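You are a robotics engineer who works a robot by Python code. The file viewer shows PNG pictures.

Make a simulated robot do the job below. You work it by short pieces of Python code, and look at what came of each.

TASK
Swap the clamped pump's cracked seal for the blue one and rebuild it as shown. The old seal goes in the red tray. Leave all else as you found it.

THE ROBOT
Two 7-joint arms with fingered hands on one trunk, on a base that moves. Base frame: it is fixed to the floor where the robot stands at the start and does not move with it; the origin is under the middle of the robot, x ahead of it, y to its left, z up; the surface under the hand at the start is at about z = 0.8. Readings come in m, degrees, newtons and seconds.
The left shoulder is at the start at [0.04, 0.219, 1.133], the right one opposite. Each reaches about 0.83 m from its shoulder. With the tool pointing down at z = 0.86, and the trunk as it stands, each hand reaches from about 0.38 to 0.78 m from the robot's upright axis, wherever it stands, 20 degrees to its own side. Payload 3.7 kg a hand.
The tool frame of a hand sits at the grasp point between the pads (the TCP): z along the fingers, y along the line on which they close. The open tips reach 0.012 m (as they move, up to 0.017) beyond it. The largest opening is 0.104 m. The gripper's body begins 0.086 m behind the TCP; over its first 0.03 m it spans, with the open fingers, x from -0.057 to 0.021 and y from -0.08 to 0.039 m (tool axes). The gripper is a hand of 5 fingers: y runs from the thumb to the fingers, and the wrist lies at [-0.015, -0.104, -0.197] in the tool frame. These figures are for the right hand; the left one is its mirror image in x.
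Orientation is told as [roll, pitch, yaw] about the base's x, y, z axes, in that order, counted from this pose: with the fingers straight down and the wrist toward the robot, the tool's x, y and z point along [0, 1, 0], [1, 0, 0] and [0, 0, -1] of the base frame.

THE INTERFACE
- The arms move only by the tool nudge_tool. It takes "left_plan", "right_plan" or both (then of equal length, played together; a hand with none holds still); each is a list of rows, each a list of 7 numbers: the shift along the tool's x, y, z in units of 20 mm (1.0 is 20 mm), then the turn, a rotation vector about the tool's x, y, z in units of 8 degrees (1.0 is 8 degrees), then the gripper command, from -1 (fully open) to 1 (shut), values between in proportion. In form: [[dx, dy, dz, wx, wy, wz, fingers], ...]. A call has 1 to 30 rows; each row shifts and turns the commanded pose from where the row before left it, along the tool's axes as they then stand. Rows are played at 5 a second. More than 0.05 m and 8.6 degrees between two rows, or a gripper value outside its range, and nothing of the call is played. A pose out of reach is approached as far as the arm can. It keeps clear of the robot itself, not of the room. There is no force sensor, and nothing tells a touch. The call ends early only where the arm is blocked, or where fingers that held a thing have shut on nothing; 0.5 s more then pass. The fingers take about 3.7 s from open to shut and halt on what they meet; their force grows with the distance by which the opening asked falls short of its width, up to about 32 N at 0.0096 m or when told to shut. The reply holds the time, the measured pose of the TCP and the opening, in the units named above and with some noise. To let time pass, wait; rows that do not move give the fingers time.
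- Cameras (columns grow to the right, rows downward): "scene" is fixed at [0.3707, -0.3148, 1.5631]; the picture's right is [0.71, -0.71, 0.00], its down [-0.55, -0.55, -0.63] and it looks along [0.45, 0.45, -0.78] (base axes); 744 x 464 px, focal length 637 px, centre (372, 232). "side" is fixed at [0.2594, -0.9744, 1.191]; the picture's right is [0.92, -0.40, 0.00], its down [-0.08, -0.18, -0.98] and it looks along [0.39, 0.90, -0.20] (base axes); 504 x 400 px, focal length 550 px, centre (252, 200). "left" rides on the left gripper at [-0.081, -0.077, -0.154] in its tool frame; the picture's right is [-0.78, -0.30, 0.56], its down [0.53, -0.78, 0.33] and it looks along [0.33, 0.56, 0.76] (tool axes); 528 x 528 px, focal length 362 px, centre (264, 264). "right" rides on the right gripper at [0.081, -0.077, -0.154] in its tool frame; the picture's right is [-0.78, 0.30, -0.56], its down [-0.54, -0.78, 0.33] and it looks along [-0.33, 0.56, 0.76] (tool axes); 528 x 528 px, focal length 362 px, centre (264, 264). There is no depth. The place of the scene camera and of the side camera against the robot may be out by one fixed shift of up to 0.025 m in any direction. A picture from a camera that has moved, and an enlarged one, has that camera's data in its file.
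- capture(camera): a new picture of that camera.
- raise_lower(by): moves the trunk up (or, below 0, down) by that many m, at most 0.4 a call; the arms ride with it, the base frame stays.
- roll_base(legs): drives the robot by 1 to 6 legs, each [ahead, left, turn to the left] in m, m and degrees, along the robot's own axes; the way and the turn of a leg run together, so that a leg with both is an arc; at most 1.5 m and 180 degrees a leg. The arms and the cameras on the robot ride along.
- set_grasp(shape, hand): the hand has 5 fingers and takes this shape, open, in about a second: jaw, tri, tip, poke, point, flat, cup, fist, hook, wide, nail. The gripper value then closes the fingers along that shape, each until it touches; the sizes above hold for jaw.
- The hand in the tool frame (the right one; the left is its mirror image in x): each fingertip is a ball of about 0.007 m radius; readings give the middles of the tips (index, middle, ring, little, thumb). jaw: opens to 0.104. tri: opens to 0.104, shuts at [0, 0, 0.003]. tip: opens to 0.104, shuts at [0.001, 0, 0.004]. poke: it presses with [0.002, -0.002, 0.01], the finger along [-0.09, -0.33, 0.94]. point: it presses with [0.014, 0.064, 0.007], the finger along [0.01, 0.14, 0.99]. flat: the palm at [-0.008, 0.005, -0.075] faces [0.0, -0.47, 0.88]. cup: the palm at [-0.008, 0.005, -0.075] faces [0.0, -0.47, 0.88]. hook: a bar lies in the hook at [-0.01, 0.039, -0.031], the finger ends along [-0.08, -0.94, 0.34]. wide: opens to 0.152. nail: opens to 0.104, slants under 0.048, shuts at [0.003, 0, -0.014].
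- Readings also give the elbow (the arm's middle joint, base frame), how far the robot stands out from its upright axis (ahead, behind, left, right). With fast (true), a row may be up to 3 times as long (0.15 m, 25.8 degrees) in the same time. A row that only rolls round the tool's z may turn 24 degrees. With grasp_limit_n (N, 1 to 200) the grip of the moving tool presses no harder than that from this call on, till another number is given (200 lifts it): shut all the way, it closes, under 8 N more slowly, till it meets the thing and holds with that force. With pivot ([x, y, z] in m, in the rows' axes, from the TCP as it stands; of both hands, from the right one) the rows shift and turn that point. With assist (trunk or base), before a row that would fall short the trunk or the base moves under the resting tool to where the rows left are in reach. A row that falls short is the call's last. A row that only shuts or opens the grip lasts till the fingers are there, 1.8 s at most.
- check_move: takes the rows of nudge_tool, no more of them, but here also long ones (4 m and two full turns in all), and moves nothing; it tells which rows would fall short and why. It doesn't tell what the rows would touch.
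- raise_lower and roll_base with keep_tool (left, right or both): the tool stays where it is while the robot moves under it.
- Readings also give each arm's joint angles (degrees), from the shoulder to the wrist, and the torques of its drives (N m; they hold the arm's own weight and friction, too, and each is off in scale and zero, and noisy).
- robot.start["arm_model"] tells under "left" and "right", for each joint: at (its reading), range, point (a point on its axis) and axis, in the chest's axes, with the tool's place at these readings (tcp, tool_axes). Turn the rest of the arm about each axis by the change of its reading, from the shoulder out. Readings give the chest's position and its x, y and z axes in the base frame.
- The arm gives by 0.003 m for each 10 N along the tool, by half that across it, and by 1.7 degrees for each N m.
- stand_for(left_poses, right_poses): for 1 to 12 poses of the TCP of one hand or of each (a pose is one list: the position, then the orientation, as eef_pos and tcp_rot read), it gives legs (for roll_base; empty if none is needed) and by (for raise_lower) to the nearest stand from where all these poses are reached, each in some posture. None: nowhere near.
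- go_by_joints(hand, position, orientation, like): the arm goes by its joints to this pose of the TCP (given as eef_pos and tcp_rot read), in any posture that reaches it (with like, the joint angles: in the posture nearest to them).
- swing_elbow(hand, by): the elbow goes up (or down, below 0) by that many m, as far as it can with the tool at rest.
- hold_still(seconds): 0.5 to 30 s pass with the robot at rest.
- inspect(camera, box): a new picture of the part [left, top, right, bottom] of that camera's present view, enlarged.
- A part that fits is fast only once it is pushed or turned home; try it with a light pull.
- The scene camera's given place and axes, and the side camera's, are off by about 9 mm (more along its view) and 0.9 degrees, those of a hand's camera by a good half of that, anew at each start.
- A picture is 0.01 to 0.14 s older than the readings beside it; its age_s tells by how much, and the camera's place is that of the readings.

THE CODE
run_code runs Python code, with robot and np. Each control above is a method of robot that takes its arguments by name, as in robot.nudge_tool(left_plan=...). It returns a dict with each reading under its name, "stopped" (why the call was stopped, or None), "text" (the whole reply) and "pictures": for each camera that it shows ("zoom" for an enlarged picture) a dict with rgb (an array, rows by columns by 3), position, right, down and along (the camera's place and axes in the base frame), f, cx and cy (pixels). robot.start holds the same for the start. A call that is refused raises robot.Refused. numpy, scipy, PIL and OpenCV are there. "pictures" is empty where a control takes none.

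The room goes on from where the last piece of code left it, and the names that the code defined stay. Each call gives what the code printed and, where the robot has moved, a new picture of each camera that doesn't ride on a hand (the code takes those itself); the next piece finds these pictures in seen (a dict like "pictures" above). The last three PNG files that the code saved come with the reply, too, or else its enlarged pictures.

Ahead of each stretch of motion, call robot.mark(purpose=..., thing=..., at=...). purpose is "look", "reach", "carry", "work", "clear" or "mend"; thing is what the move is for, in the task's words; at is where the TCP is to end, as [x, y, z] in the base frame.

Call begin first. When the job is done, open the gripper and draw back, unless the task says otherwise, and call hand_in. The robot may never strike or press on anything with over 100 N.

Request:
begin()

```text
The code runs in /workdir/runs/start0.
time: 0.0
left_eef_pos: [0.553, 0.2041, 1.0565]
left_tcp_rot: [0.1, 0.0, 0.0]
left_opening: 0.1038
left_shape: jaw
left_fingertips: [[-0.0062, 0.0586, 0.0029], [0.011, 0.0585, 0.0042], [0.0275, 0.0602, -0.0001], [0.0428, 0.0576, -0.0196], [-0.0002, -0.0588, 0.0019]]
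left_joint angles: [89.1, 44.6, -65.4, 99.6, 63.8, -90.5, 49.1]
left_joint torques: [13.52, -0.94, 7.4, 2.65, -0.67, 0.7, -0.16]
left_elbow: [0.2787, 0.4262, 1.1365]
right_eef_pos: [0.4835, -0.2289, 1.0025]
right_tcp_rot: [0.0, 0.2, 0.1]
right_opening: 0.1035
right_shape: jaw
right_fingertips: [[0.0048, 0.0577, 0.0028], [-0.0111, 0.0595, 0.0039], [-0.0284, 0.059, 0.0008], [-0.0433, 0.0566, -0.0194], [0.0003, -0.0593, 0.0032]]
right_joint angles: [71.8, 54.7, -53.3, 119.0, -120.8, 93.2, -126.7]
right_joint torques: [12.41, 2.89, 5.7, 0.61, -0.66, -0.52, 0.12]
right_elbow: [0.229, -0.4678, 1.0811]
trunk travel left (down, up): [-0.37, 0.102]
robot x, y, heading: [0.0013, -0.0014, 0.0]
stands out: [0.629, 0.362, 0.505, 0.545]
chest position: [0.0023, -0.0006, 1.1322]
chest axes: [[1.0, 0.0, -0.0022], [0.0, 1.0, 0.0002], [0.0022, -0.0002, 1.0]]
at 0 s; pictures: scene, side
```

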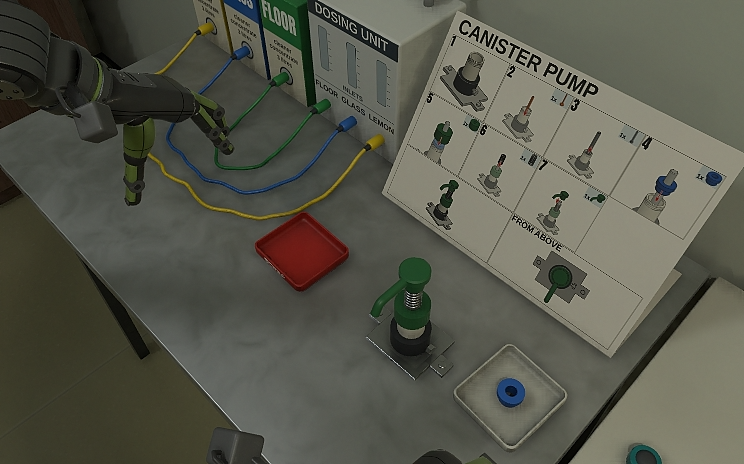

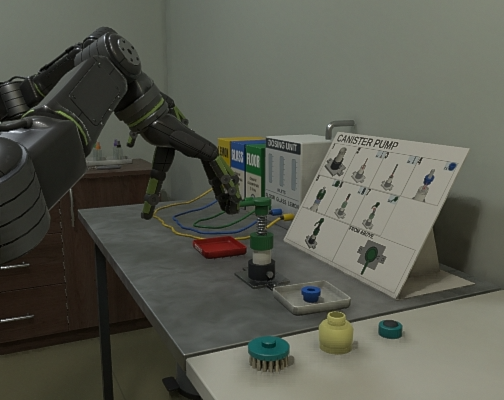

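```python
from PIL import Image
import numpy as np
def save(p,name):
    Image.fromarray(np.asarray(p['rgb']).astype(np.uint8)).save(name)
r=robot.inspect(camera='scene',box=[410,20,590,170]); print(r['text']); p=r['pictures']['zoom']; print({k:v for k,v in p.items() if k!='rgb'},p['rgb'].shape); save(p,'a.png')
r=robot.inspect(camera='scene',box=[555,105,735,255]); save(r['pictures']['zoom'],'b.png')
r=robot.inspect(camera='scene',box=[400,100,580,250]); save(r['pictures']['zoom'],'c.png')
print(robot.start.keys())
print(robot.start['arm_model'])
```

```text
3.09 times; it has an f, cx and cy of its own
{'position': array([ 0.3707, -0.3148,  1.5631]), 'right': array([ 0.7083, -0.7059,  0.    ]), 'down': array([-0.5473, -0.5492, -0.6315]), 'along': array([ 0.4458,  0.4473, -0.7753]), 'f': 1971.7, 'cx': -23.9, 'cy': 655.8, 'age_s': 0.095} (464, 744, 3)
dict_keys(['stopped', 'text', 'time', 'left_eef_pos', 'left_tcp_rot', 'left_opening', 'left_shape', 'left_fingertips', 'left_joint angles', 'left_joint torques', 'left_elbow', 'right_eef_pos', 'right_tcp_rot', 'right_opening', 'right_shape', 'right_fingertips', 'right_joint angles', 'right_joint torques', 'right_elbow', 'trunk travel left (down, up)', 'robot x, y, heading', 'stands out', 'chest position', 'chest axes', 'pictures', 'arm_model'])
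{'left': {'at': [89.07, 44.59, -65.4, 99.58, 63.76, -90.54, 49.1], 'range': [[-66.0, 170.0], [-23.0, 147.0], [-147.0, 147.0], [2.0, 144.0], [-164.0, 164.0], [-115.0, 115.0], [-172.0, 172.0]], 'point': [[0.0375, 0.1508, 0.0006], [0.0375, 0.2194, 0.0006], [0.1053, 0.2862, -0.0003], [0.2763, 0.4291, 0.0055], [0.3409, 0.37, 0.0445], [0.4437, 0.2197, 0.1248], [0.4769, 0.2197, 0.0809]], 'axis': [[0.0, -1.0, 0.0002], [0.0141, 0.0002, 0.9999], [-0.712, -0.7021, 0.0102], [0.2794, -0.2966, -0.9132], [-0.5167, 0.7552, -0.4034], [-0.6024, -0.6554, -0.4556], [-0.6035, 0.0004, 0.7974]], 'slides': [False, False, False, False, False, False, False], 'tcp': [0.5486, 0.2045, -0.0722], 'tool_axes': [[-0.0005, 1.0, -0.001], [1.0, 0.0005, 0.0021], [0.0021, -0.001, -1.0]]}, 'right': {'at': [71.8, 54.7, -53.35, 118.95, -120.76, 93.23, -126.69], 'range': [[-66.0, 170.0], [-23.0, 147.0], [-147.0, 147.0], [2.0, 144.0], [-164.0, 164.0], [-115.0, 115.0], [-172.0, 172.0]], 'point': [[0.0375, -0.1504, 0.0007], [0.0375, -0.2189, 0.0007], [0.0898, -0.2966, -0.0163], [0.2279, -0.4685, -0.0488], [0.2867, -0.4033, -0.0105], [0.3744, -0.2439, 0.0703], [0.4077, -0.2438, 0.0264]], 'axis': [[0.0, -1.0, 0.0002], [-0.3103, -0.0002, -0.9506], [0.5493, -0.8162, -0.1792], [-0.2142, -0.3448, 0.9139], [0.4408, 0.8008, 0.4054], [-0.6394, 0.5972, -0.4843], [0.6041, 0.0006, -0.7969]], 'slides': [False, False, False, False, False, False, False], 'tcp': [0.4794, -0.2287, -0.1267], 'tool_axes': [[-0.0007, 1.0, 0.0002], [1.0, 0.0007, 0.0028], [0.0028, 0.0002, -1.0]]}}
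at 0 s; pictures: a.png, b.png, c.png
```

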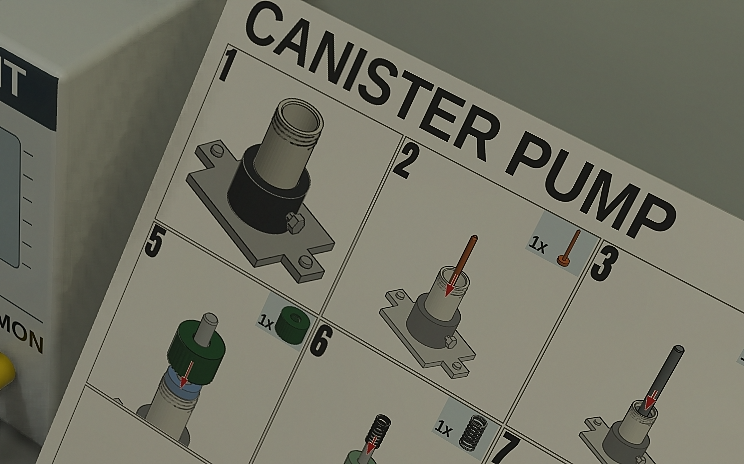

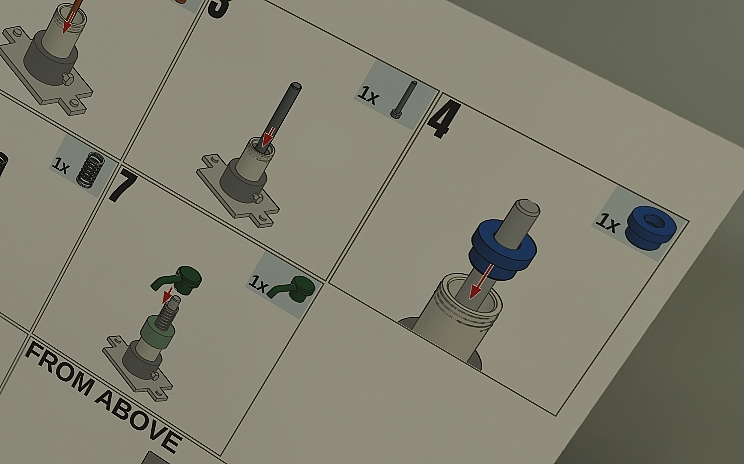

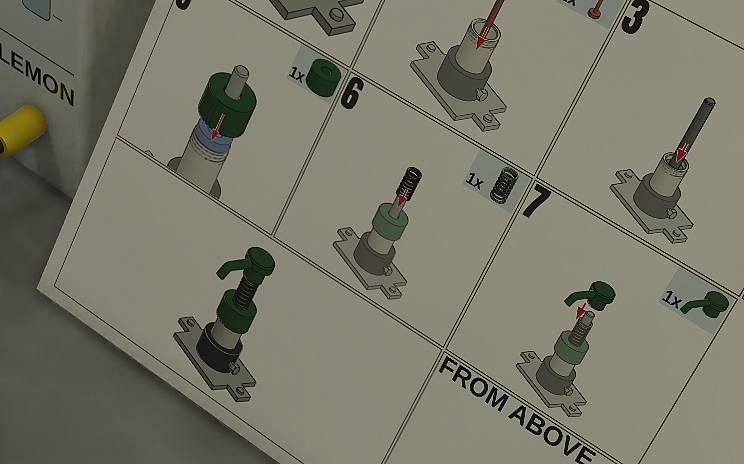

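```python
Z={}
def zoom(cam,box,name):
    r=robot.inspect(camera=cam,box=box); p=r['pictures']['zoom']; save(p,name+'.png'); Z[name]=p; print(name,r['text'],p['rgb'].shape,p['f'],p['cx'],p['cy']); return p
zoom('scene',[340,250,480,385],'pump_sc')
zoom('side',[220,190,300,295],'pump_sd')
zoom('scene',[500,220,620,320],'above')
```

```text
pump_sc 3.44 times; it has an f, cx and cy of its own (464, 744, 3) 2190.8 241.4 -61.9
pump_sd 3.81 times; it has an f, cx and cy of its own (400, 504, 3) 2093.3 221.5 38.1
above 4.64 times; it has an f, cx and cy of its own (464, 744, 3) 2957.6 -500.3 55.7
at 0 s; pictures: pump_sc.png, pump_sd.png, above.png
```

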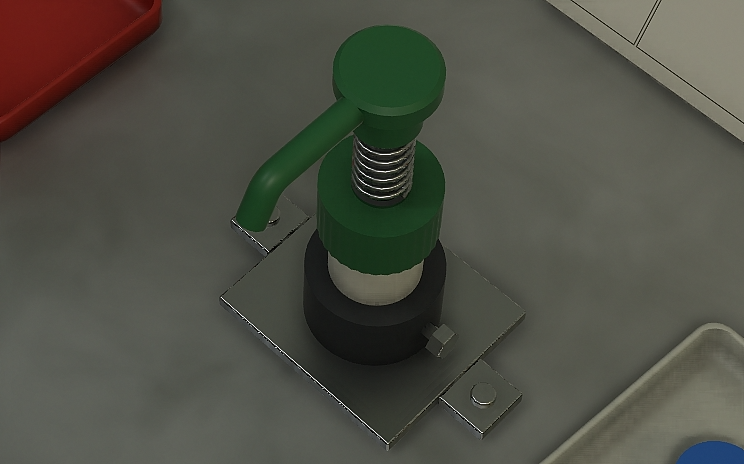

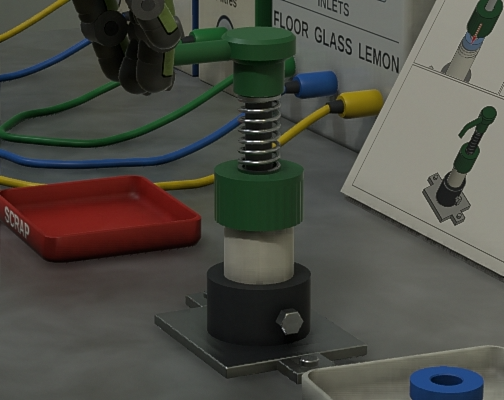

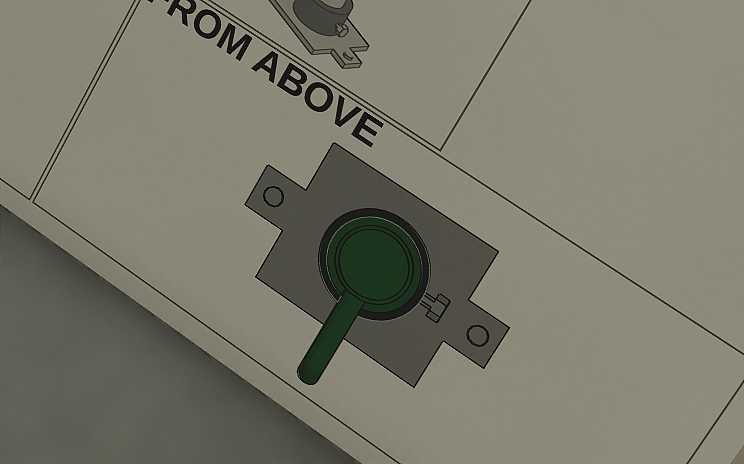

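```python
zoom('scene',[450,350,574,427],'seal_sc')
for c in ['left','right']:
    r=robot.capture(camera=c); p=r['pictures'][c]; Z[c+'0']=p; save(p,c+'0.png'); print({k:v for k,v in p.items() if k!='rgb'})
```

```text
seal_sc 6.00 times; it has an f, cx and cy of its own (464, 744, 3) 3824.5 -468.0 -707.0
{'position': array([0.4765, 0.1231, 1.2105]), 'right': array([-0.2951, -0.778 , -0.5546]), 'down': array([-0.7784,  0.5324, -0.3327]), 'along': array([ 0.5541,  0.3336, -0.7627]), 'f': 362.0, 'cx': 264.0, 'cy': 264.0, 'age_s': 0.079}
{'position': array([ 0.4066, -0.148 ,  1.158 ]), 'right': array([ 0.2964, -0.7771,  0.5553]), 'down': array([-0.7784, -0.5334, -0.331 ]), 'along': array([ 0.5533, -0.3342, -0.763 ]), 'f': 362.0, 'cx': 264.0, 'cy': 264.0, 'age_s': 0.101}
at 0 s; pictures: seal_sc.png, left0.png, right0.png
```

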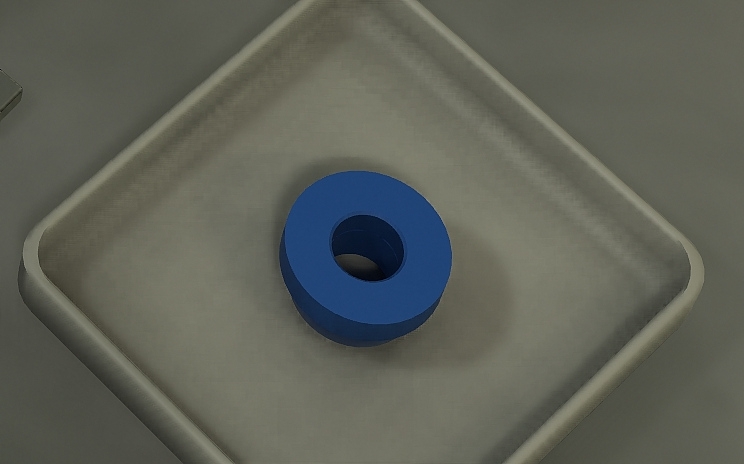

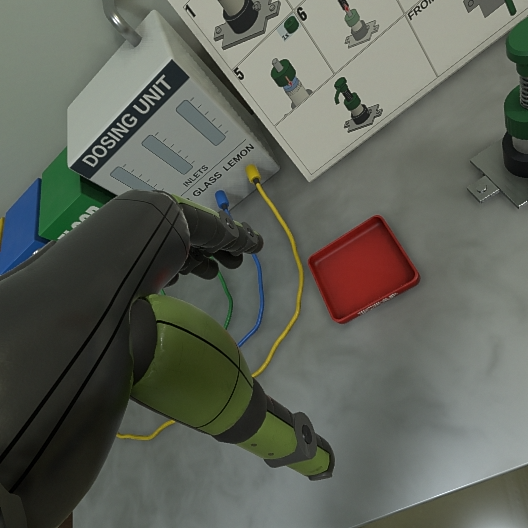

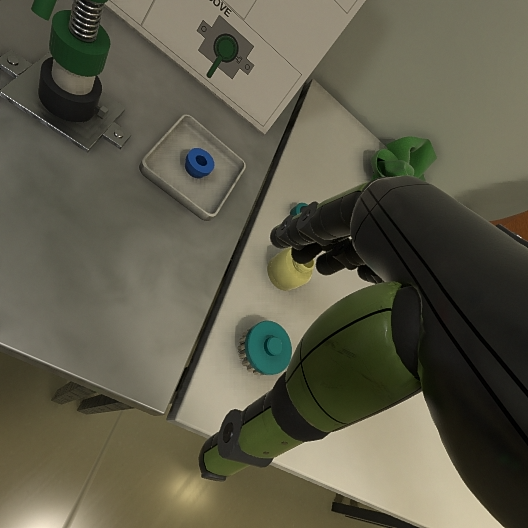

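```python
zoom('right',[0,0,160,160],'pump_r0')
zoom('left',[400,0,528,220],'pump_l0')
zoom('side',[270,265,354,330],'seal_sd')
```

```text
pump_r0 3.30 times; it has an f, cx and cy of its own (528, 528, 3) 1194.5 871.2 871.2
pump_l0 2.40 times; it has an f, cx and cy of its own (528, 528, 3) 868.7 -105.6 633.6
seal_sd 6.00 times; it has an f, cx and cy of its own (400, 504, 3) 3297.0 -108.0 -385.0
at 0 s; pictures: pump_r0.png, pump_l0.png, seal_sd.png
```

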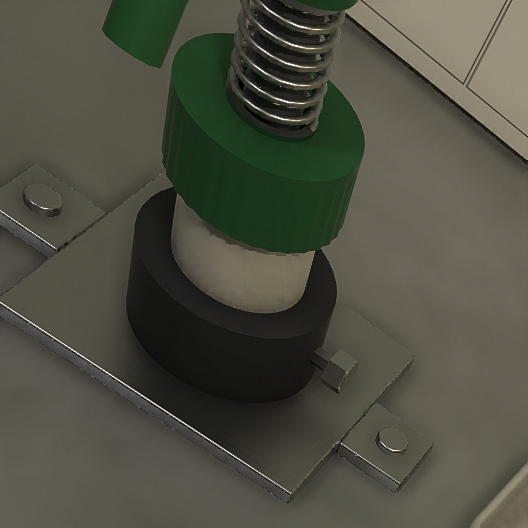

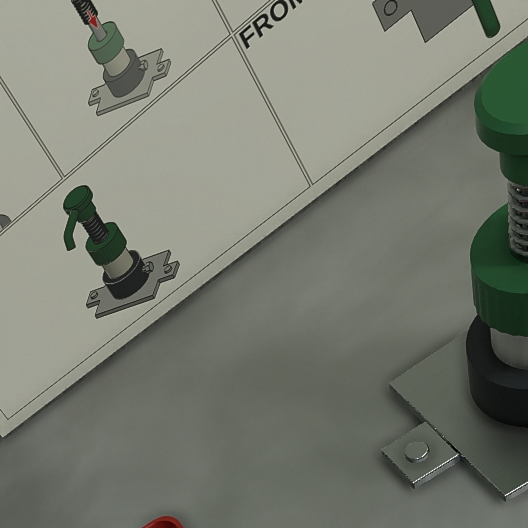

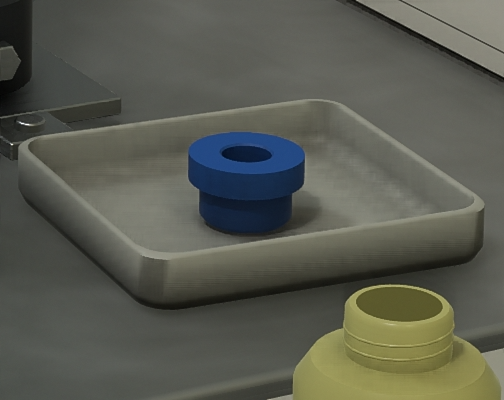

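```python
zoom('side',[220,192,304,258],'top_sd')
zoom('scene',[410,105,500,180],'s5')
zoom('scene',[350,250,474,327],'top_sc')
```

```text
top_sd 6.00 times; it has an f, cx and cy of its own (400, 504, 3) 3297.0 192.0 50.0
s5 6.19 times; it has an f, cx and cy of its own (464, 744, 3) 3943.5 -141.5 785.7
top_sc 6.00 times; it has an f, cx and cy of its own (464, 744, 3) 3824.5 132.0 -107.0
at 0 s; pictures: top_sd.png, s5.png, top_sc.png
```

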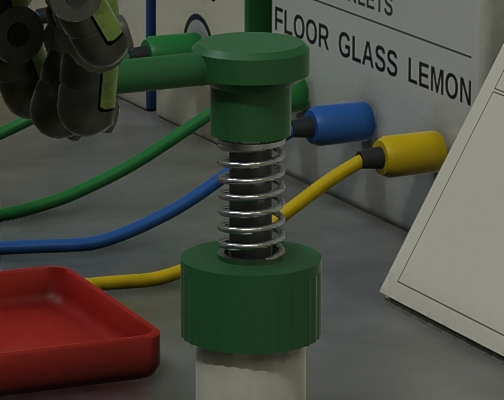

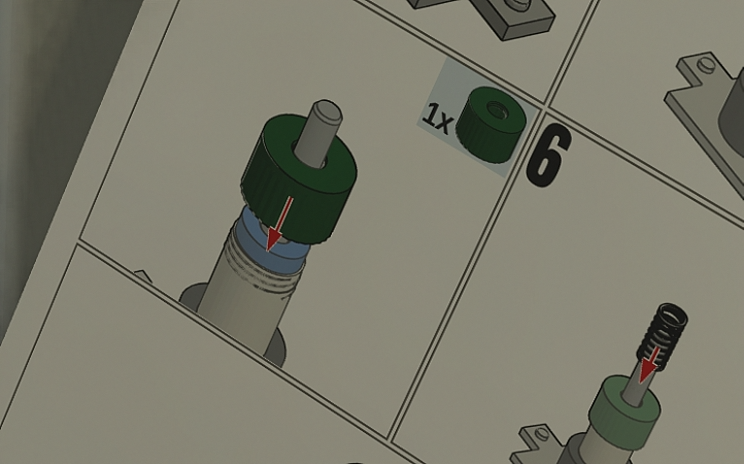

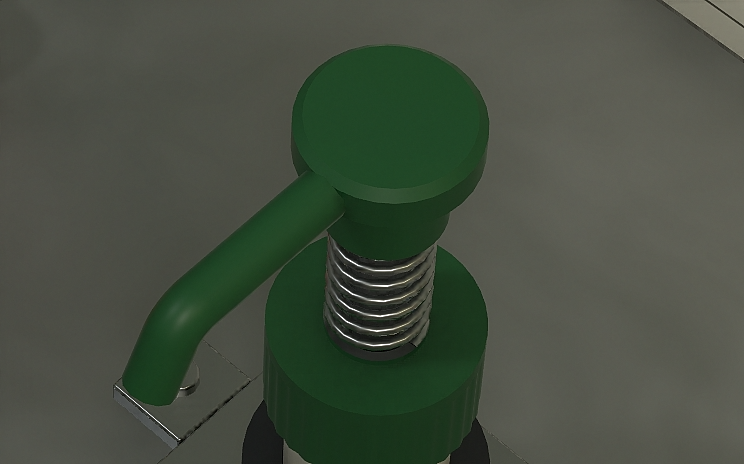

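```python
zoom('right',[130,90,280,240],'seal_r0')
zoom('left',[290,160,460,330],'tray_l0')
zoom('scene',[240,180,426,296],'tray_sc')
```

```text
seal_r0 3.52 times; it has an f, cx and cy of its own (528, 528, 3) 1274.1 471.7 612.5
tray_l0 3.11 times; it has an f, cx and cy of its own (528, 528, 3) 1124.2 -80.8 323.0
tray_sc 4.00 times; it has an f, cx and cy of its own (464, 744, 3) 2549.7 528.0 208.0
at 0 s; pictures: seal_r0.png, tray_l0.png, tray_sc.png
```

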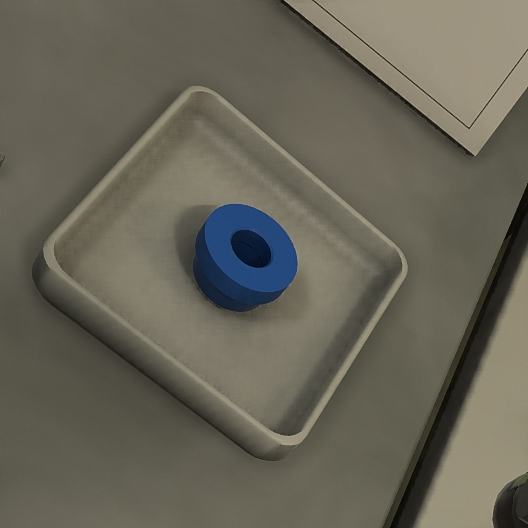

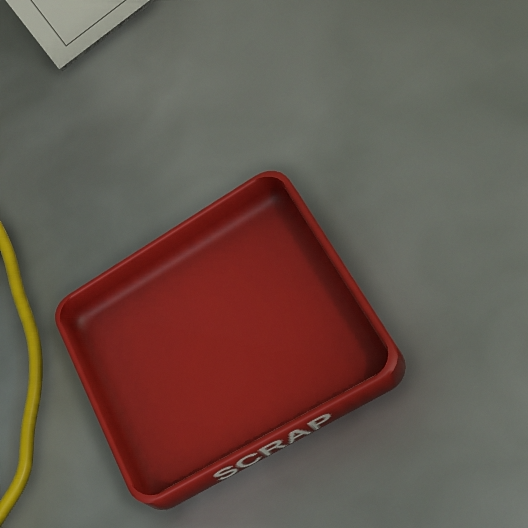

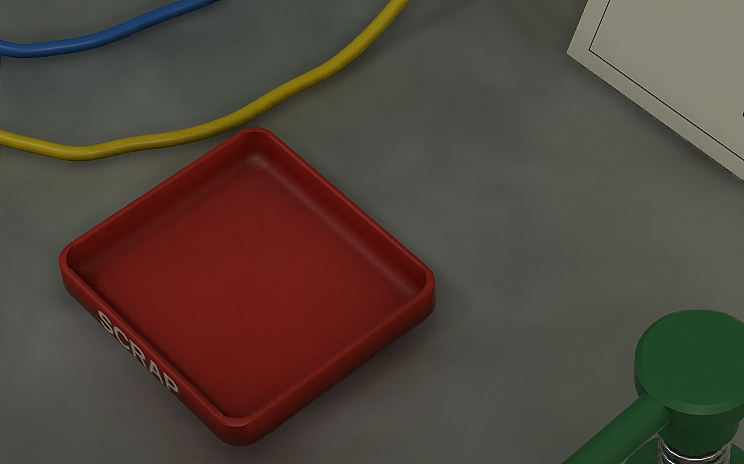

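```python
zoom('right',[130,0,306,176],'card_r0')
zoom('left',[200,0,460,200],'card_l0')
zoom('side',[275,125,480,305],'card_sd')
```

```text
card_r0 3.00 times; it has an f, cx and cy of its own (528, 528, 3) 1085.9 402.0 792.0
card_l0 2.03 times; it has an f, cx and cy of its own (528, 528, 3) 735.1 130.0 536.1
card_sd 2.22 times; it has an f, cx and cy of its own (400, 504, 3) 1221.1 -26.9 166.7
at 0 s; pictures: card_r0.png, card_l0.png, card_sd.png
```

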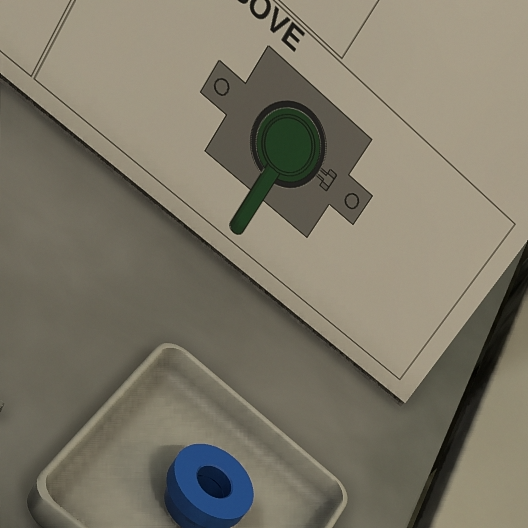

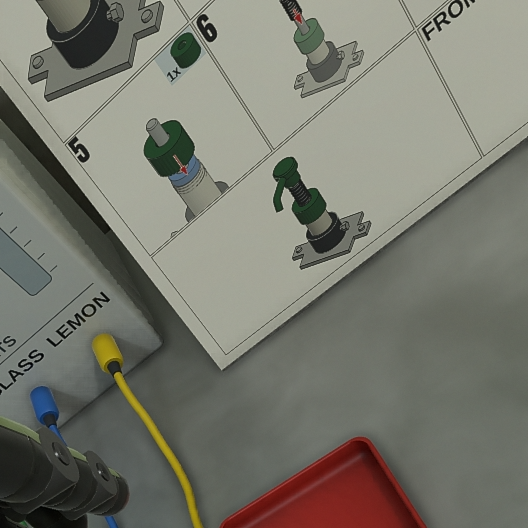

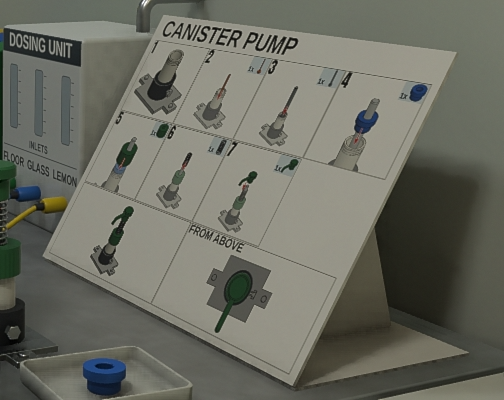

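```python
from scipy.optimize import least_squares
from scipy.spatial.transform import Rotation as Rot
CAMOF={}
def camof(n):
    if n in CAMOF: return CAMOF[n]
    p=Z[n]['position']
    if np.allclose(p,[0.3707,-0.3148,1.5631],atol=1e-3): return 'scene'
    if np.allclose(p,[0.2594,-0.9744,1.191],atol=1e-3): return 'side'
    return 'left' if p[1]>0 else 'right'
def zoom(cam,box,name,sv=True):
    r=robot.inspect(camera=cam,box=[int(round(b)) for b in box]); p=r['pictures']['zoom']
    if sv: save(p,name+'.png')
    Z[name]=p; CAMOF[name]=cam; return p
zoom('scene',[560,290,684,367],'cardbr_sc')
ERR={c:np.zeros(6) for c in ['scene','side','left','right']}
def campose(n,err=None):
    p=Z[n]; e=(err or ERR)[camof(n)]
    R=np.array([p['right'],p['down'],p['along']]).T
    u,_,vt=np.linalg.svd(R); R=u@vt
    return np.array(p['position'])+R@e[:3], R@Rot.from_rotvec(e[3:]).as_matrix()
def proj(n,X,err=None):
    c,R=campose(n,err); p=Z[n]; q=(np.asarray(X)-c)@R
    return np.stack([p['cx']+p['f']*q[...,0]/q[...,2],p['cy']+p['f']*q[...,1]/q[...,2]],-1)
def ray(n,uv):
    c,R=campose(n); p=Z[n]; d=R@np.array([(uv[0]-p['cx'])/p['f'],(uv[1]-p['cy'])/p['f'],1]); return c,d/np.linalg.norm(d)
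def tri(obs):
    A=np.zeros((3,3)); b=np.zeros(3)
    for n,uv in obs:
        c,d=ray(n,uv); M=np.eye(3)-np.outer(d,d); A+=M; b+=M@c
    return np.linalg.solve(A,b)
def onz(n,uv,z):
    c,d=ray(n,uv); return c+d*(z-c[2])/d[2]
OBS={
'boltR':[('pump_sc',(483,393)),('pump_r0',(392,439)),('seal_sd',(29,119))],
'boltL':[('pump_r0',(42,197)),('pump_l0',(416,450))],
'plFR':[('pump_sc',(388,444)),('pump_r0',(290,494)),('pump_sd',(226,368))],
'plFL':[('pump_sc',(220,297)),('pump_l0',(505,495)),('pump_sd',(155,314))],
'plBR':[('pump_sc',(525,313)),('pump_r0',(415,357)),('seal_sd',(121,98))],
'seal':[('seal_sc',(368,247)),('seal_sd',(246,153)),('seal_r0',(251,248))],
'cardBL':[('tray_sc',(589,49)),('tray_l0',(67,45)),('card_sd',(51,252))],
'cardBR':[('seal_r0',(470,128)),('card_sd',(291,374))],
'cardMR':[('card_r0',(515,224)),('card_sd',(336,278))],
'ahL':[('above',(273,197)),('card_r0',(222,87)),('pump_l0',(391,7)),('card_sd',(214,277))],
'ahR':[('above',(478,335)),('card_r0',(351,201)),('card_sd',(263,299))],
'div':[('above',(33,201)),('card_r0',(33,78)),('pump_l0',(311,185)),('card_sd',(153,303))],
'head':[('top_sc',(390,117)),('top_sd',(250,44))],
'c5bl':[('s5',(78,242)),('card_l0',(152,256)),('card_sd',(85,181))],
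}
SAMEZ=[('plFR','plFL'),('plFR','plBR'),('boltR','boltL'),('cardBL','cardBR')]
EXTRA=[]
def BA(verbose=True):
    global PTS
    names=list(OBS); cams=list(ERR)
    x0=np.concatenate([np.concatenate([ERR[c] for c in cams]),np.zeros(3)]+[tri(OBS[n]) for n in names])
    R0={c:campose(n,{k:np.zeros(6) for k in cams})[1] for c,n in [('scene','pump_sc'),('side','pump_sd')]}
    def unpack(x):
        return {c:x[6*i:6*i+6] for i,c in enumerate(cams)},x[24:27],{n:x[27+3*i:30+3*i] for i,n in enumerate(names)}
    def res(x):
        e,sh,P=unpack(x); r=[]
        for n in names:
            for pic,uv in OBS[n]:
                sg=1.0 if camof(pic) in('scene','side') else np.hypot(1.0,Z[pic]['f']*0.001)
                r+=list((proj(pic,P[n],e)-uv)/sg)
        for c in cams:
            if c in R0: r+=list((R0[c]@e[c][:3]-sh)/0.008)+list(e[c][3:]/np.radians(0.6))
            else: r+=list(e[c][:3]/0.003)+list(e[c][3:]/np.radians(0.35))
        r+=list(sh/0.012)
        for a,b in SAMEZ: r.append((P[a][2]-P[b][2])/0.0003)
        for f in EXTRA: r+=list(f(e,P))
        return np.array(r)
    s=least_squares(res,x0,x_scale=0.01,loss='soft_l1',f_scale=2)
    e,sh,PTS=unpack(s.x); ERR.update(e)
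    C=np.linalg.inv(s.jac.T@s.jac); sd=np.sqrt(np.diag(C))
    if verbose:
        for c in cams: print(c,np.round(e[c][:3]*1000,1),np.round(np.degrees(e[c][3:]),2))
        for i,n in enumerate(names): print(n,np.round(PTS[n],4),np.round(sd[27+3*i:30+3*i]*1000,1),[np.round(proj(p,PTS[n])-uv,1).tolist() for p,uv in OBS[n]])
BA()
```

```text
scene [-16.4   0.2   5.8] [-0.07 -0.8  -0.34]
side [-7.7  6.3 14.7] [-0.36  0.1   0.4 ]
left [-1.7  0.3 -1.2] [ 0.22 -0.14 -0.02]
right [0.8 0.9 2.1] [-0.09  0.15  0.12]
boltR [ 0.6902 -0.0839  0.815 ] [3.9 2.7 5. ] [[-0.2, 0.1], [-0.2, 0.3], [0.3, -0.1]]
boltL [0.6878 0.0287 0.815 ] [3.9 2.9 5. ] [[0.2, -0.2], [0.1, 0.2]]
plFR [ 0.651  -0.0723  0.812 ] [3.6 2.7 5. ] [[-0.4, -0.0], [0.3, 0.1], [0.3, 0.2]]
plFL [0.6493 0.0156 0.8121] [3.6 2.8 5. ] [[-0.2, 0.2], [-0.0, 0.3], [0.5, 0.1]]
plBR [ 0.7288 -0.0717  0.8119] [4.2 2.8 5. ] [[0.7, -0.2], [-0.2, 0.2], [-0.5, -0.3]]
seal [ 0.7173 -0.1712  0.83  ] [4.1 3.  4.8] [[0.2, -0.1], [-0.3, 0.1], [-0.2, 0.1]]
cardBL [0.8507 0.1765 0.8172] [5.7 4.1 5.1] [[0.1, -0.0], [-0.1, -0.1], [-0.5, -0.1]]
cardBR [ 0.8598 -0.2211  0.8172] [5.5 3.6 5.1] [[0.1, -0.2], [-0.1, 0.4]]
cardMR [ 0.9013 -0.2195  0.8918] [5.9 3.6 4.5] [[-0.3, 0.3], [0.2, -0.3]]
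ahL [ 0.8788 -0.0858  0.8582] [5.7 3.  4.8] [[0.1, 0.2], [-0.4, -0.1], [-0.3, -0.2], [-0.1, -0.1]]
ahR [ 0.8808 -0.1553  0.8579] [5.6 3.2 4.8] [[-0.2, 0.2], [0.1, -0.3], [0.7, -0.2]]
div [ 0.8553 -0.0218  0.8167] [5.5 3.  5.2] [[-0.0, -0.3], [0.7, -0.1], [0.2, -0.2], [-1.0, 1.2]]
head [ 0.69   -0.0265  0.967 ] [3.8 2.7 3.7] [[-0.0, 0.0], [0.0, -0.0]]
c5bl [0.8932 0.1769 0.892 ] [6.1 4.1 4.6] [[-0.1, 0.0], [0.0, -0.1], [0.5, -0.1]]
at 0 s; pictures: cardbr_sc.png
```

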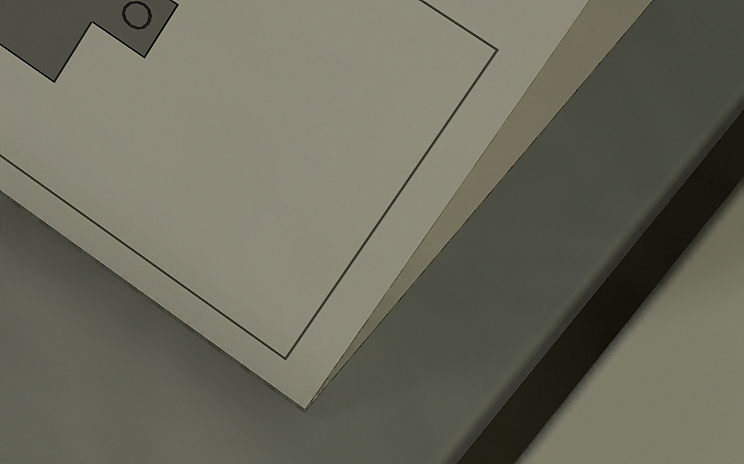

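```python
import cv2
OBS['cardBR'].append(('cardbr_sc',(286,358))); OBS['cardMR'].append(('cardbr_sc',(497.5,50)))
R0T=np.array([[0,1,0],[1,0,0],[0,0,-1.]]).T
def Rtool(rpy): return Rot.from_euler('xyz',rpy,degrees=True).as_matrix()@R0T
def rpyof(R): return Rot.from_matrix(R@R0T.T).as_euler('xyz',degrees=True)
S=robot.start
def tips(h,s=None):
    s=s or S; return np.array(s[h+'_eef_pos'])+np.array(s[h+'_fingertips'])@Rtool(s[h+'_tcp_rot']).T
def overlay(n,pts,rad=0.007,out=None,col=(255,0,0)):
    im=np.ascontiguousarray(Z[n]['rgb']).copy(); c,R=campose(n)
    for X in pts:
        uv=proj(n,X); d=((X-c)@R)[2]
        cv2.circle(im,(int(round(uv[0])),int(round(uv[1]))),int(round(Z[n]['f']*rad/d)),col,1,cv2.LINE_AA)
    Image.fromarray(im).save(out or n+'.png')
zoom('scene',[90,95,270,215],'lh_sc0'); overlay('lh_sc0',tips('left'))
zoom('side',[130,140,256,240],'rh_sd0'); overlay('rh_sd0',np.vstack([tips('left'),tips('right')]))
overlay('left0',tips('left'))
r=robot.capture(camera='side'); print(r.keys())
```

```text
dict_keys(['stopped', 'text', 'taken', 'pictures'])
at 0 s; pictures: lh_sc0.png, rh_sd0.png, left0.png
```

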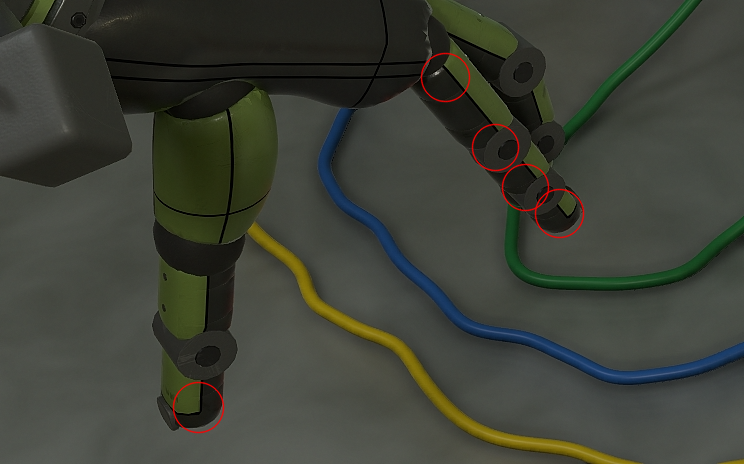

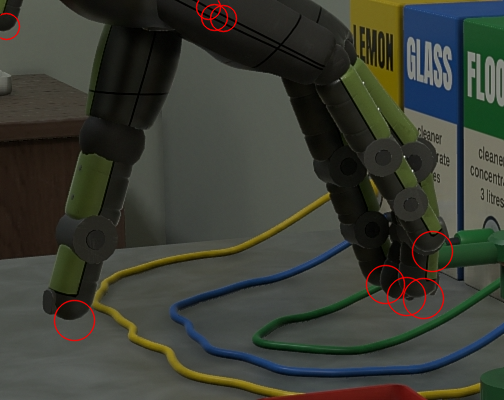

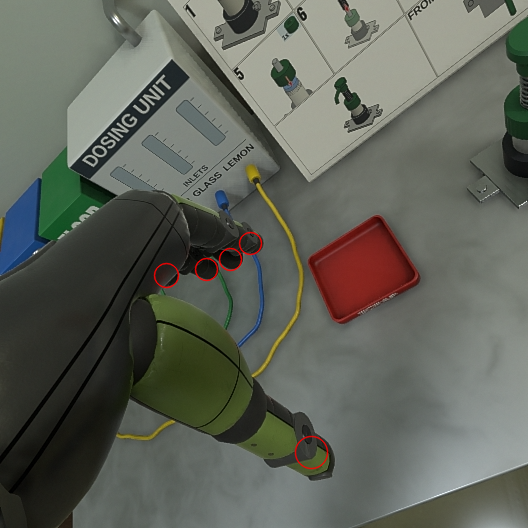

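```python
FIX=[('lh_sc0',tips('left')[0],(557,210),0.0015),('lh_sc0',tips('left')[4],(197,403),0.002),
     ('rh_sd0',tips('right')[4],(68,299),0.002),('rh_sd0',tips('right')[3],(427,233),0.002),('rh_sd0',tips('right')[2],(419,277),0.002),
     ('left0',tips('left')[0],(252,243),0.0015),('right0',tips('right')[0],(281,237),0.0015)]
def fixres(e,P):
    r=[]
    for n,X,uv,sg in FIX:
        d=np.linalg.norm(X-Z[n]['position']); r+=list((proj(n,X,e)-uv)*d/Z[n]['f']/sg)
    return r
EXTRA[:]=[fixres]
BA()
def circ(c,r,z,n=72):
    t=np.linspace(0,2*np.pi,n); return np.stack([c[0]+r*np.cos(t),c[1]+r*np.sin(t),np.full(n,z)],1)
def draw(n,curves,out=None,sc=1,col=(255,0,255),gain=1.0):
    im=np.ascontiguousarray(Z[n]['rgb']).copy()
    im=np.clip(im*gain,0,255).astype(np.uint8)
    if sc!=1: im=cv2.resize(im,None,fx=sc,fy=sc,interpolation=cv2.INTER_CUBIC)
    for C in curves:
        uv=proj(n,C)*sc
        cv2.polylines(im,[np.round(uv*16).astype(np.int32)],False,col,1,cv2.LINE_AA,4)
    Image.fromarray(im).save(out or n+'.png')
AX=(PTS['boltR']+PTS['boltL'])/2; print(AX,(PTS['plFL']+PTS['plBR'])/2)
def prof(n,uv,ax=None):
    ax=AX if ax is None else ax
    c,d=ray(n,uv); t=((ax[:2]-c[:2])@d[:2])/(d[:2]@d[:2]); X=c+t*d
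    s=np.sign(d[0]*(X[1]-ax[1])-d[1]*(X[0]-ax[0]))
    return round(-s*np.linalg.norm(X[:2]-ax[:2]),4),round(X[2],4)
for nm,uv in dict(headL=(192,50),headRt=(310,50),headRb=(310,73),neckL=(211,134),neckR=(291,134),sprL=(217,200),sprR=(285,200),rodL=(229,205),rodR=(272,205),colLt=(180,259),colRt=(322,259),colLb=(181,336),colRb=(321,336),bodyL=(196,380),bodyR=(306,380)).items(): print(nm,prof('top_sd',uv))
for nm,uv in dict(fL=(188,153),fR=(305,153),fLb=(189,180),hL=(221,153),hR=(272,153),sL=(199,212),sR=(292,212)).items(): print(nm,prof('seal_sd',uv,PTS['seal']))
print('tray',[np.round(onz('tray_sc',uv,0.82),3) for uv in [(255,127),(435,280),(238,428),(60,260)]])
print('wtray',[np.round(onz('seal_r0',uv,0.82),3) for uv in [(200,86),(408,266),(287,445),(44,250)]])
```

```text
scene [-15.2   3.8   1.8] [ 0.1  -0.76 -0.31]
side [-6.7 13.8  5.4] [-0.25  0.19  0.34]
left [-2.8  0.4  0.2] [ 0.1  -0.17  0.12]
right [0.5 3.4 4.8] [-0.08  0.09  0.17]
boltR [ 0.6935 -0.0846  0.8074] [1.5 1.3 2. ] [[-0.2, 0.1], [-0.2, 0.3], [0.2, -0.2]]
boltL [0.6912 0.0295 0.8074] [1.6 1.4 2. ] [[0.3, -0.1], [0.0, 0.5]]
plFR [ 0.6538 -0.0729  0.8044] [1.4 1.2 2. ] [[-0.3, -0.1], [0.4, 0.2], [0.1, 0.1]]
plFL [0.6522 0.0161 0.8044] [1.5 1.3 2. ] [[0.0, 0.1], [-0.1, 0.3], [0.2, 0.1]]
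plBR [ 0.7326 -0.0723  0.8043] [1.7 1.3 2. ] [[0.6, -0.2], [-0.1, 0.2], [-0.4, -0.2]]
seal [ 0.7207 -0.1732  0.8226] [1.6 1.4 1.9] [[0.1, -0.1], [-0.1, -0.0], [-0.3, 0.3]]
cardBL [0.8567 0.1794 0.8098] [2.5 1.9 2.5] [[0.1, -0.1], [0.0, -0.2], [-0.5, -0.0]]
cardBR [ 0.8641 -0.2231  0.8099] [2.4 1.8 2.4] [[-1.4, -0.1], [-1.1, 0.3], [0.5, -0.1]]
cardMR [ 0.9071 -0.2222  0.8853] [2.4 1.8 2.2] [[-0.1, 0.0], [0.7, -0.5], [-0.1, 0.1]]
ahL [ 0.8845 -0.0868  0.8513] [2.4 1.5 2.3] [[-0.1, 0.2], [-0.2, -0.2], [-0.3, -0.3], [0.2, -0.1]]
ahR [ 0.8864 -0.1572  0.8511] [2.4 1.6 2.3] [[-0.4, 0.2], [0.4, -0.4], [1.1, -0.2]]
div [ 0.8609 -0.0218  0.8092] [2.4 1.5 2.5] [[-0.2, -0.3], [1.0, -0.2], [0.1, -0.3], [-0.8, 1.3]]
head [ 0.6932 -0.0266  0.9611] [1.3 1.2 1.5] [[-0.0, 0.0], [0.0, -0.0]]
c5bl [0.8995 0.1796 0.8858] [2.8 2.  2.5] [[-0.1, 0.0], [0.2, 0.1], [0.5, -0.2]]
[ 0.6923501  -0.02758324  0.80744411] [ 0.69242276 -0.02807926  0.80435325]
headL (np.float64(-0.0183), np.float64(0.9595))
headRt (np.float64(0.0196), np.float64(0.9594))
headRb (np.float64(0.0197), np.float64(0.9518))
neckL (np.float64(-0.0123), np.float64(0.9316))
neckR (np.float64(0.0136), np.float64(0.9316))
sprL (np.float64(-0.0104), np.float64(0.9096))
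sprR (np.float64(0.0116), np.float64(0.9096))
rodL (np.float64(-0.0066), np.float64(0.9079))
rodR (np.float64(0.0074), np.float64(0.9079))
colLt (np.float64(-0.0226), np.float64(0.8899))
colRt (np.float64(0.0237), np.float64(0.8899))
colLb (np.float64(-0.0224), np.float64(0.8637))
colRb (np.float64(0.0235), np.float64(0.8638))
bodyL (np.float64(-0.0176), np.float64(0.8486))
bodyR (np.float64(0.0186), np.float64(0.8487))
fL (np.float64(-0.017), np.float64(0.8221))
fR (np.float64(0.0172), np.float64(0.8234))
fLb (np.float64(-0.0166), np.float64(0.8137))
hL (np.float64(-0.0073), np.float64(0.8224))
hR (np.float64(0.0076), np.float64(0.8229))
sL (np.float64(-0.0135), np.float64(0.8037))
sR (np.float64(0.0138), np.float64(0.8048))
tray [array([0.729, 0.234, 0.82 ]), array([0.728, 0.131, 0.82 ]), array([0.634, 0.131, 0.82 ]), array([0.636, 0.235, 0.82 ])]
wtray [array([ 0.771, -0.13 ,  0.82 ]), array([ 0.764, -0.225,  0.82 ]), array([ 0.662, -0.216,  0.82 ]), array([ 0.671, -0.122,  0.82 ])]
at 0 s; pictures: none, as the robot has not moved
```

```python
print('edge',[np.round(onz('right0',uv,0.799),3) for uv in [(0,343),(165,413),(310,80)]],'legs',np.round(onz('right0',(62,395),0),3),np.round(onz('right0',(85,410),0),3))
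b=onz('top_sc',(183,302),0.949); print('bend',b,np.degrees(np.arctan2(*(b-PTS['head'])[[1,0]])), 'plate yaw',np.degrees(np.arctan2(*(PTS['boltL']-PTS['boltR'])[[1,0]])))
CMD={h:[np.array(S[h+'_eef_pos'],float),Rtool([0,0,0])] for h in ['left','right']}
def row(p0,Ra,p1,Rb,g):
    return list(Ra.T@(np.asarray(p1)-p0)/0.02)+list(np.degrees(Rot.from_matrix(Ra.T@Rb).as_rotvec())/8)+[float(g)]
def chk(h,poses,off=(0,0,0)):
    p,R=CMD[h]; rows=[]
    for q,yaw in poses:
        q=np.array(q)-off; Rb=Rtool([0,0,yaw]); rows.append([float(v) for v in row(p,R,q,Rb,-1)]); p,R=q,Rb
    return robot.check_move(**{h+'_plan':rows})
P=[0.693,-0.0275,0.882]
for off in [(0.14,-0.04,0)]:
    for sg in (1,-1):
        r=chk('left',[(P,sg*y) for y in range(0,181,15)],off); print(off,sg,r)
print(robot.stand_for(left_poses=[P+[0,0,y] for y in (-110,-30,50)]+[[0.72,-0.173,0.822,0,0,-25],[0.68,0.183,0.825,0,0,-25]],right_poses=[[0.693,-0.0275,0.96,0,0,65],[0.693,-0.0275,1.01,0,0,65]]))
```

```text
edge [array([ 0.455, -0.119,  0.799]), array([ 0.458, -0.267,  0.799]), array([ 1.075, -0.264,  0.799])] legs [ 0.51  -0.243  0.   ] [ 0.499 -0.315  0.   ]
bend [ 0.64051117 -0.023241    0.949     ] 176.3179105909654 plate yaw 91.15336705053583
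(0.14, -0.04, 0) 1 {'stopped': None, 'text': 'left hand would fall short: row 9, 10, 11, 12, 13 (row 9: joint 2, 6 at its end (1 is at the shoulder); short by 0.002 m and 16.0 degrees; no clear posture reaches the last pose from here; it does with the base 0.1 m ahead and 0.0 to the left; it does with the tool turned by [0.0, -30.0, 0.0] degrees about the base axes; with assist the robot looks for a place from which the rows are in reach)\nleft fingertips at the last pose, as now bent (base frame): [[0.494, 0.019, 0.881], [0.493, 0.002, 0.88], [0.492, -0.015, 0.884], [0.495, -0.03, 0.903], [0.611, 0.013, 0.882]]', 'left hand would fall short': 'row 9, 10, 11, 12, 13 (row 9: joint 2, 6 at its end (1 is at the shoulder); short by 0.002 m and 16.0 degrees; no clear posture reaches the last pose from here; it does with the base 0.1 m ahead and 0.0 to the left; it does with the tool turned by [0.0, -30.0, 0.0] degrees about the base axes; with assist the robot looks for a place from which the rows are in reach)', 'left fingertips at the last pose, as now bent (base frame)': [[0.494, 0.019, 0.881], [0.493, 0.002, 0.88], [0.492, -0.015, 0.884], [0.495, -0.03, 0.903], [0.611, 0.013, 0.882]], 'pictures': {}}
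(0.14, -0.04, 0) -1 {'stopped': None, 'text': 'left hand would fall short: row 11, 12, 13 (row 11: joint 4 at its end (1 is at the shoulder); short by 0.002 m and 17.0 degrees; no clear posture reaches the last pose from here; it does with the base 0.1 m ahead and 0.0 to the left; it does with the tool turned by [0.0, -30.0, 0.0] degrees about the base axes; with assist the robot looks for a place from which the rows are in reach)\nleft fingertips at the last pose, as now bent (base frame): [[0.494, 0.019, 0.881], [0.493, 0.002, 0.88], [0.492, -0.015, 0.884], [0.495, -0.03, 0.903], [0.611, 0.013, 0.882]]', 'left hand would fall short': 'row 11, 12, 13 (row 11: joint 4 at its end (1 is at the shoulder); short by 0.002 m and 17.0 degrees; no clear posture reaches the last pose from here; it does with the base 0.1 m ahead and 0.0 to the left; it does with the tool turned by [0.0, -30.0, 0.0] degrees about the base axes; with assist the robot looks for a place from which the rows are in reach)', 'left fingertips at the last pose, as now bent (base frame)': [[0.494, 0.019, 0.881], [0.493, 0.002, 0.88], [0.492, -0.015, 0.884], [0.495, -0.03, 0.903], [0.611, 0.013, 0.882]], 'pictures': {}}
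{'stopped': None, 'text': 'legs: [[0.225, -0.075, 0.0]]\nby: 0.0', 'legs': [[0.225, -0.075, 0.0]], 'by': 0.0, 'pictures': {}}
at 0 s; pictures: scene, side
```

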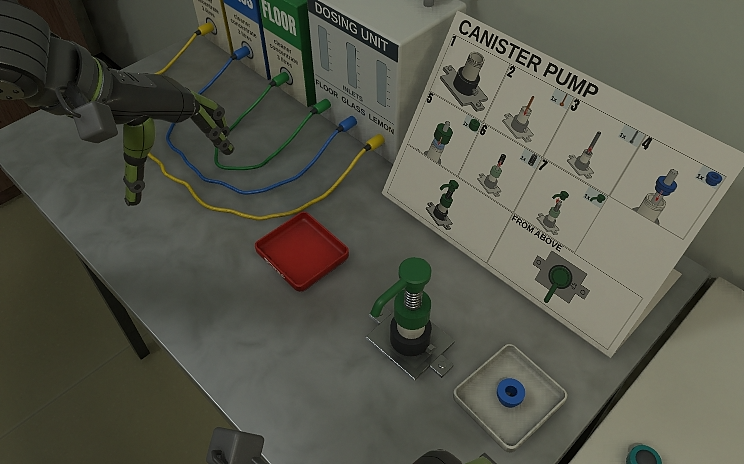

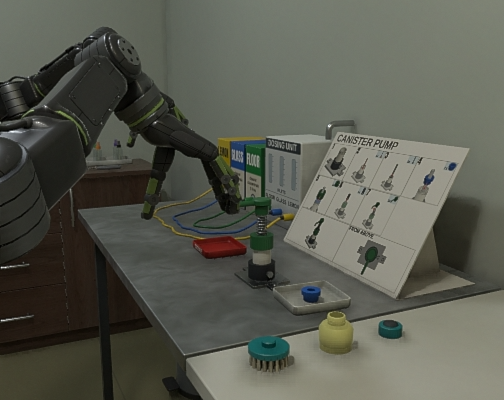

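```python
off=(0.15,-0.04,0)
print(chk('right',[([0.693,-0.0275,1.02],65),([0.693,-0.0275,0.96],65),([0.68,-0.34,1.06],40)],off)['text'])
print(chk('left',[([0.72,-0.173,0.822],-25),([0.693,-0.0275,1.02],-25),([0.68,0.183,0.825],-25)],off)['text'])
def show(r,hs=('left','right')):
    global S
    S=r
    print('t',r['time'],'stopped',r['stopped'],'chest',r['chest position'])
    for h in hs:
        print(h,r[h+'_eef_pos'],r[h+'_tcp_rot'],'open',r[h+'_opening'],'dev mm',np.round((np.array(r[h+'_eef_pos'])-CMD[h][0])*1000,1))
        print('  tips',r[h+'_fingertips']); print('  q',r[h+'_joint angles'],'tau',r[h+'_joint torques'])
robot.mark(purpose='reach',thing='pump head',at=[0.693,-0.0275,0.962])
r=robot.roll_base(legs=[[0.15,-0.04,0]]); print(r['text'])
r=robot.set_grasp(shape='tri',hand='right')
show(r)
for c in ['left','right']:
    p=robot.capture(camera=c)['pictures'][c]; Z[c+'1']=p; CAMOF[c+'1']=c; save(p,c+'1.png')
```

```text
right hand would fall short: row 1, 2, 3 (row 1: joint 7 at its end (1 is at the shoulder); short by 0.046 m and 12.0 degrees; another posture of the arm reaches the last pose; with assist the robot looks for a place from which the rows are in reach)
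right fingertips at the last pose, as now bent (base frame): [[0.57, -0.258, 1.058], [0.582, -0.27, 1.057], [0.593, -0.284, 1.061], [0.601, -0.296, 1.08], [0.484, -0.338, 1.059]]
every row is in reach
left fingertips at the last pose, as now bent (base frame): [[0.579, 0.193, 0.823], [0.587, 0.208, 0.822], [0.595, 0.223, 0.826], [0.599, 0.238, 0.845], [0.475, 0.248, 0.825]]
time: 2.1
left_eef_pos: [0.7024, 0.1662, 1.0562]
left_tcp_rot: [0.1, 0.1, 0.1]
left_opening: 0.1038
left_shape: jaw
left_fingertips: [[-0.0062, 0.0586, 0.0029], [0.011, 0.0585, 0.0042], [0.0275, 0.0602, -0.0001], [0.0428, 0.0576, -0.0196], [-0.0002, -0.0588, 0.0019]]
left_joint angles: [89.1, 44.6, -65.4, 99.6, 63.8, -90.6, 49.1]
left_joint torques: [14.05, -0.67, 7.66, 2.84, -0.65, 0.63, -0.14]
left_elbow: [0.4282, 0.3921, 1.1347]
right_eef_pos: [0.6333, -0.2681, 1.002]
right_tcp_rot: [0.1, 0.2, 0.2]
right_opening: 0.1035
right_shape: jaw
right_fingertips: [[0.0048, 0.0577, 0.0028], [-0.0111, 0.0595, 0.0039], [-0.0284, 0.059, 0.0008], [-0.0433, 0.0566, -0.0194], [0.0003, -0.0593, 0.0032]]
right_joint angles: [71.8, 54.8, -53.3, 119.0, -120.7, 93.3, -126.7]
right_joint torques: [12.1, 2.99, 5.92, 0.74, -0.65, -0.41, 0.07]
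right_elbow: [0.3811, -0.5064, 1.0845]
trunk travel left (down, up): [-0.37, 0.102]
robot x, y, heading: [0.1482, -0.0371, 0.1]
stands out: [0.629, 0.362, 0.505, 0.545]
chest position: [0.1516, -0.0399, 1.1321]
chest axes: [[1.0, 0.0018, -0.0024], [-0.0018, 1.0, 0.0003], [0.0024, -0.0003, 1.0]]
t 3.0 stopped None chest [0.1511, -0.0398, 1.1321]
left [0.7022, 0.1665, 1.0564] [0.1, 0.1, 0.1] open 0.1038 dev mm [ 1.492e+02 -3.760e+01 -1.000e-01]
  tips [[-0.0062, 0.0586, 0.0029], [0.011, 0.0585, 0.0042], [0.0275, 0.0602, -0.0001], [0.0428, 0.0576, -0.0196], [-0.0002, -0.0588, 0.0019]]
  q [89.1, 44.6, -65.4, 99.6, 63.8, -90.6, 49.1] tau [13.52, -0.86, 7.42, 2.41, -0.71, 0.72, -0.19]
right [0.6331, -0.268, 1.0022] [0.0, 0.1, 0.1] open 0.1021 dev mm [149.6 -39.1  -0.3]
  tips [[0.0079, 0.058, 0.0031], [-0.0085, 0.0589, 0.0041], [-0.0249, -0.0073, -0.0527], [-0.0371, -0.0088, -0.0553], [0.0003, -0.0593, 0.0032]]
  q [71.8, 54.8, -53.3, 119.0, -120.7, 93.2, -126.7] tau [12.59, 2.51, 5.7, 0.17, -0.69, -0.44, 0.07]
at 3 s; pictures: scene, side, left1.png, right1.png
```

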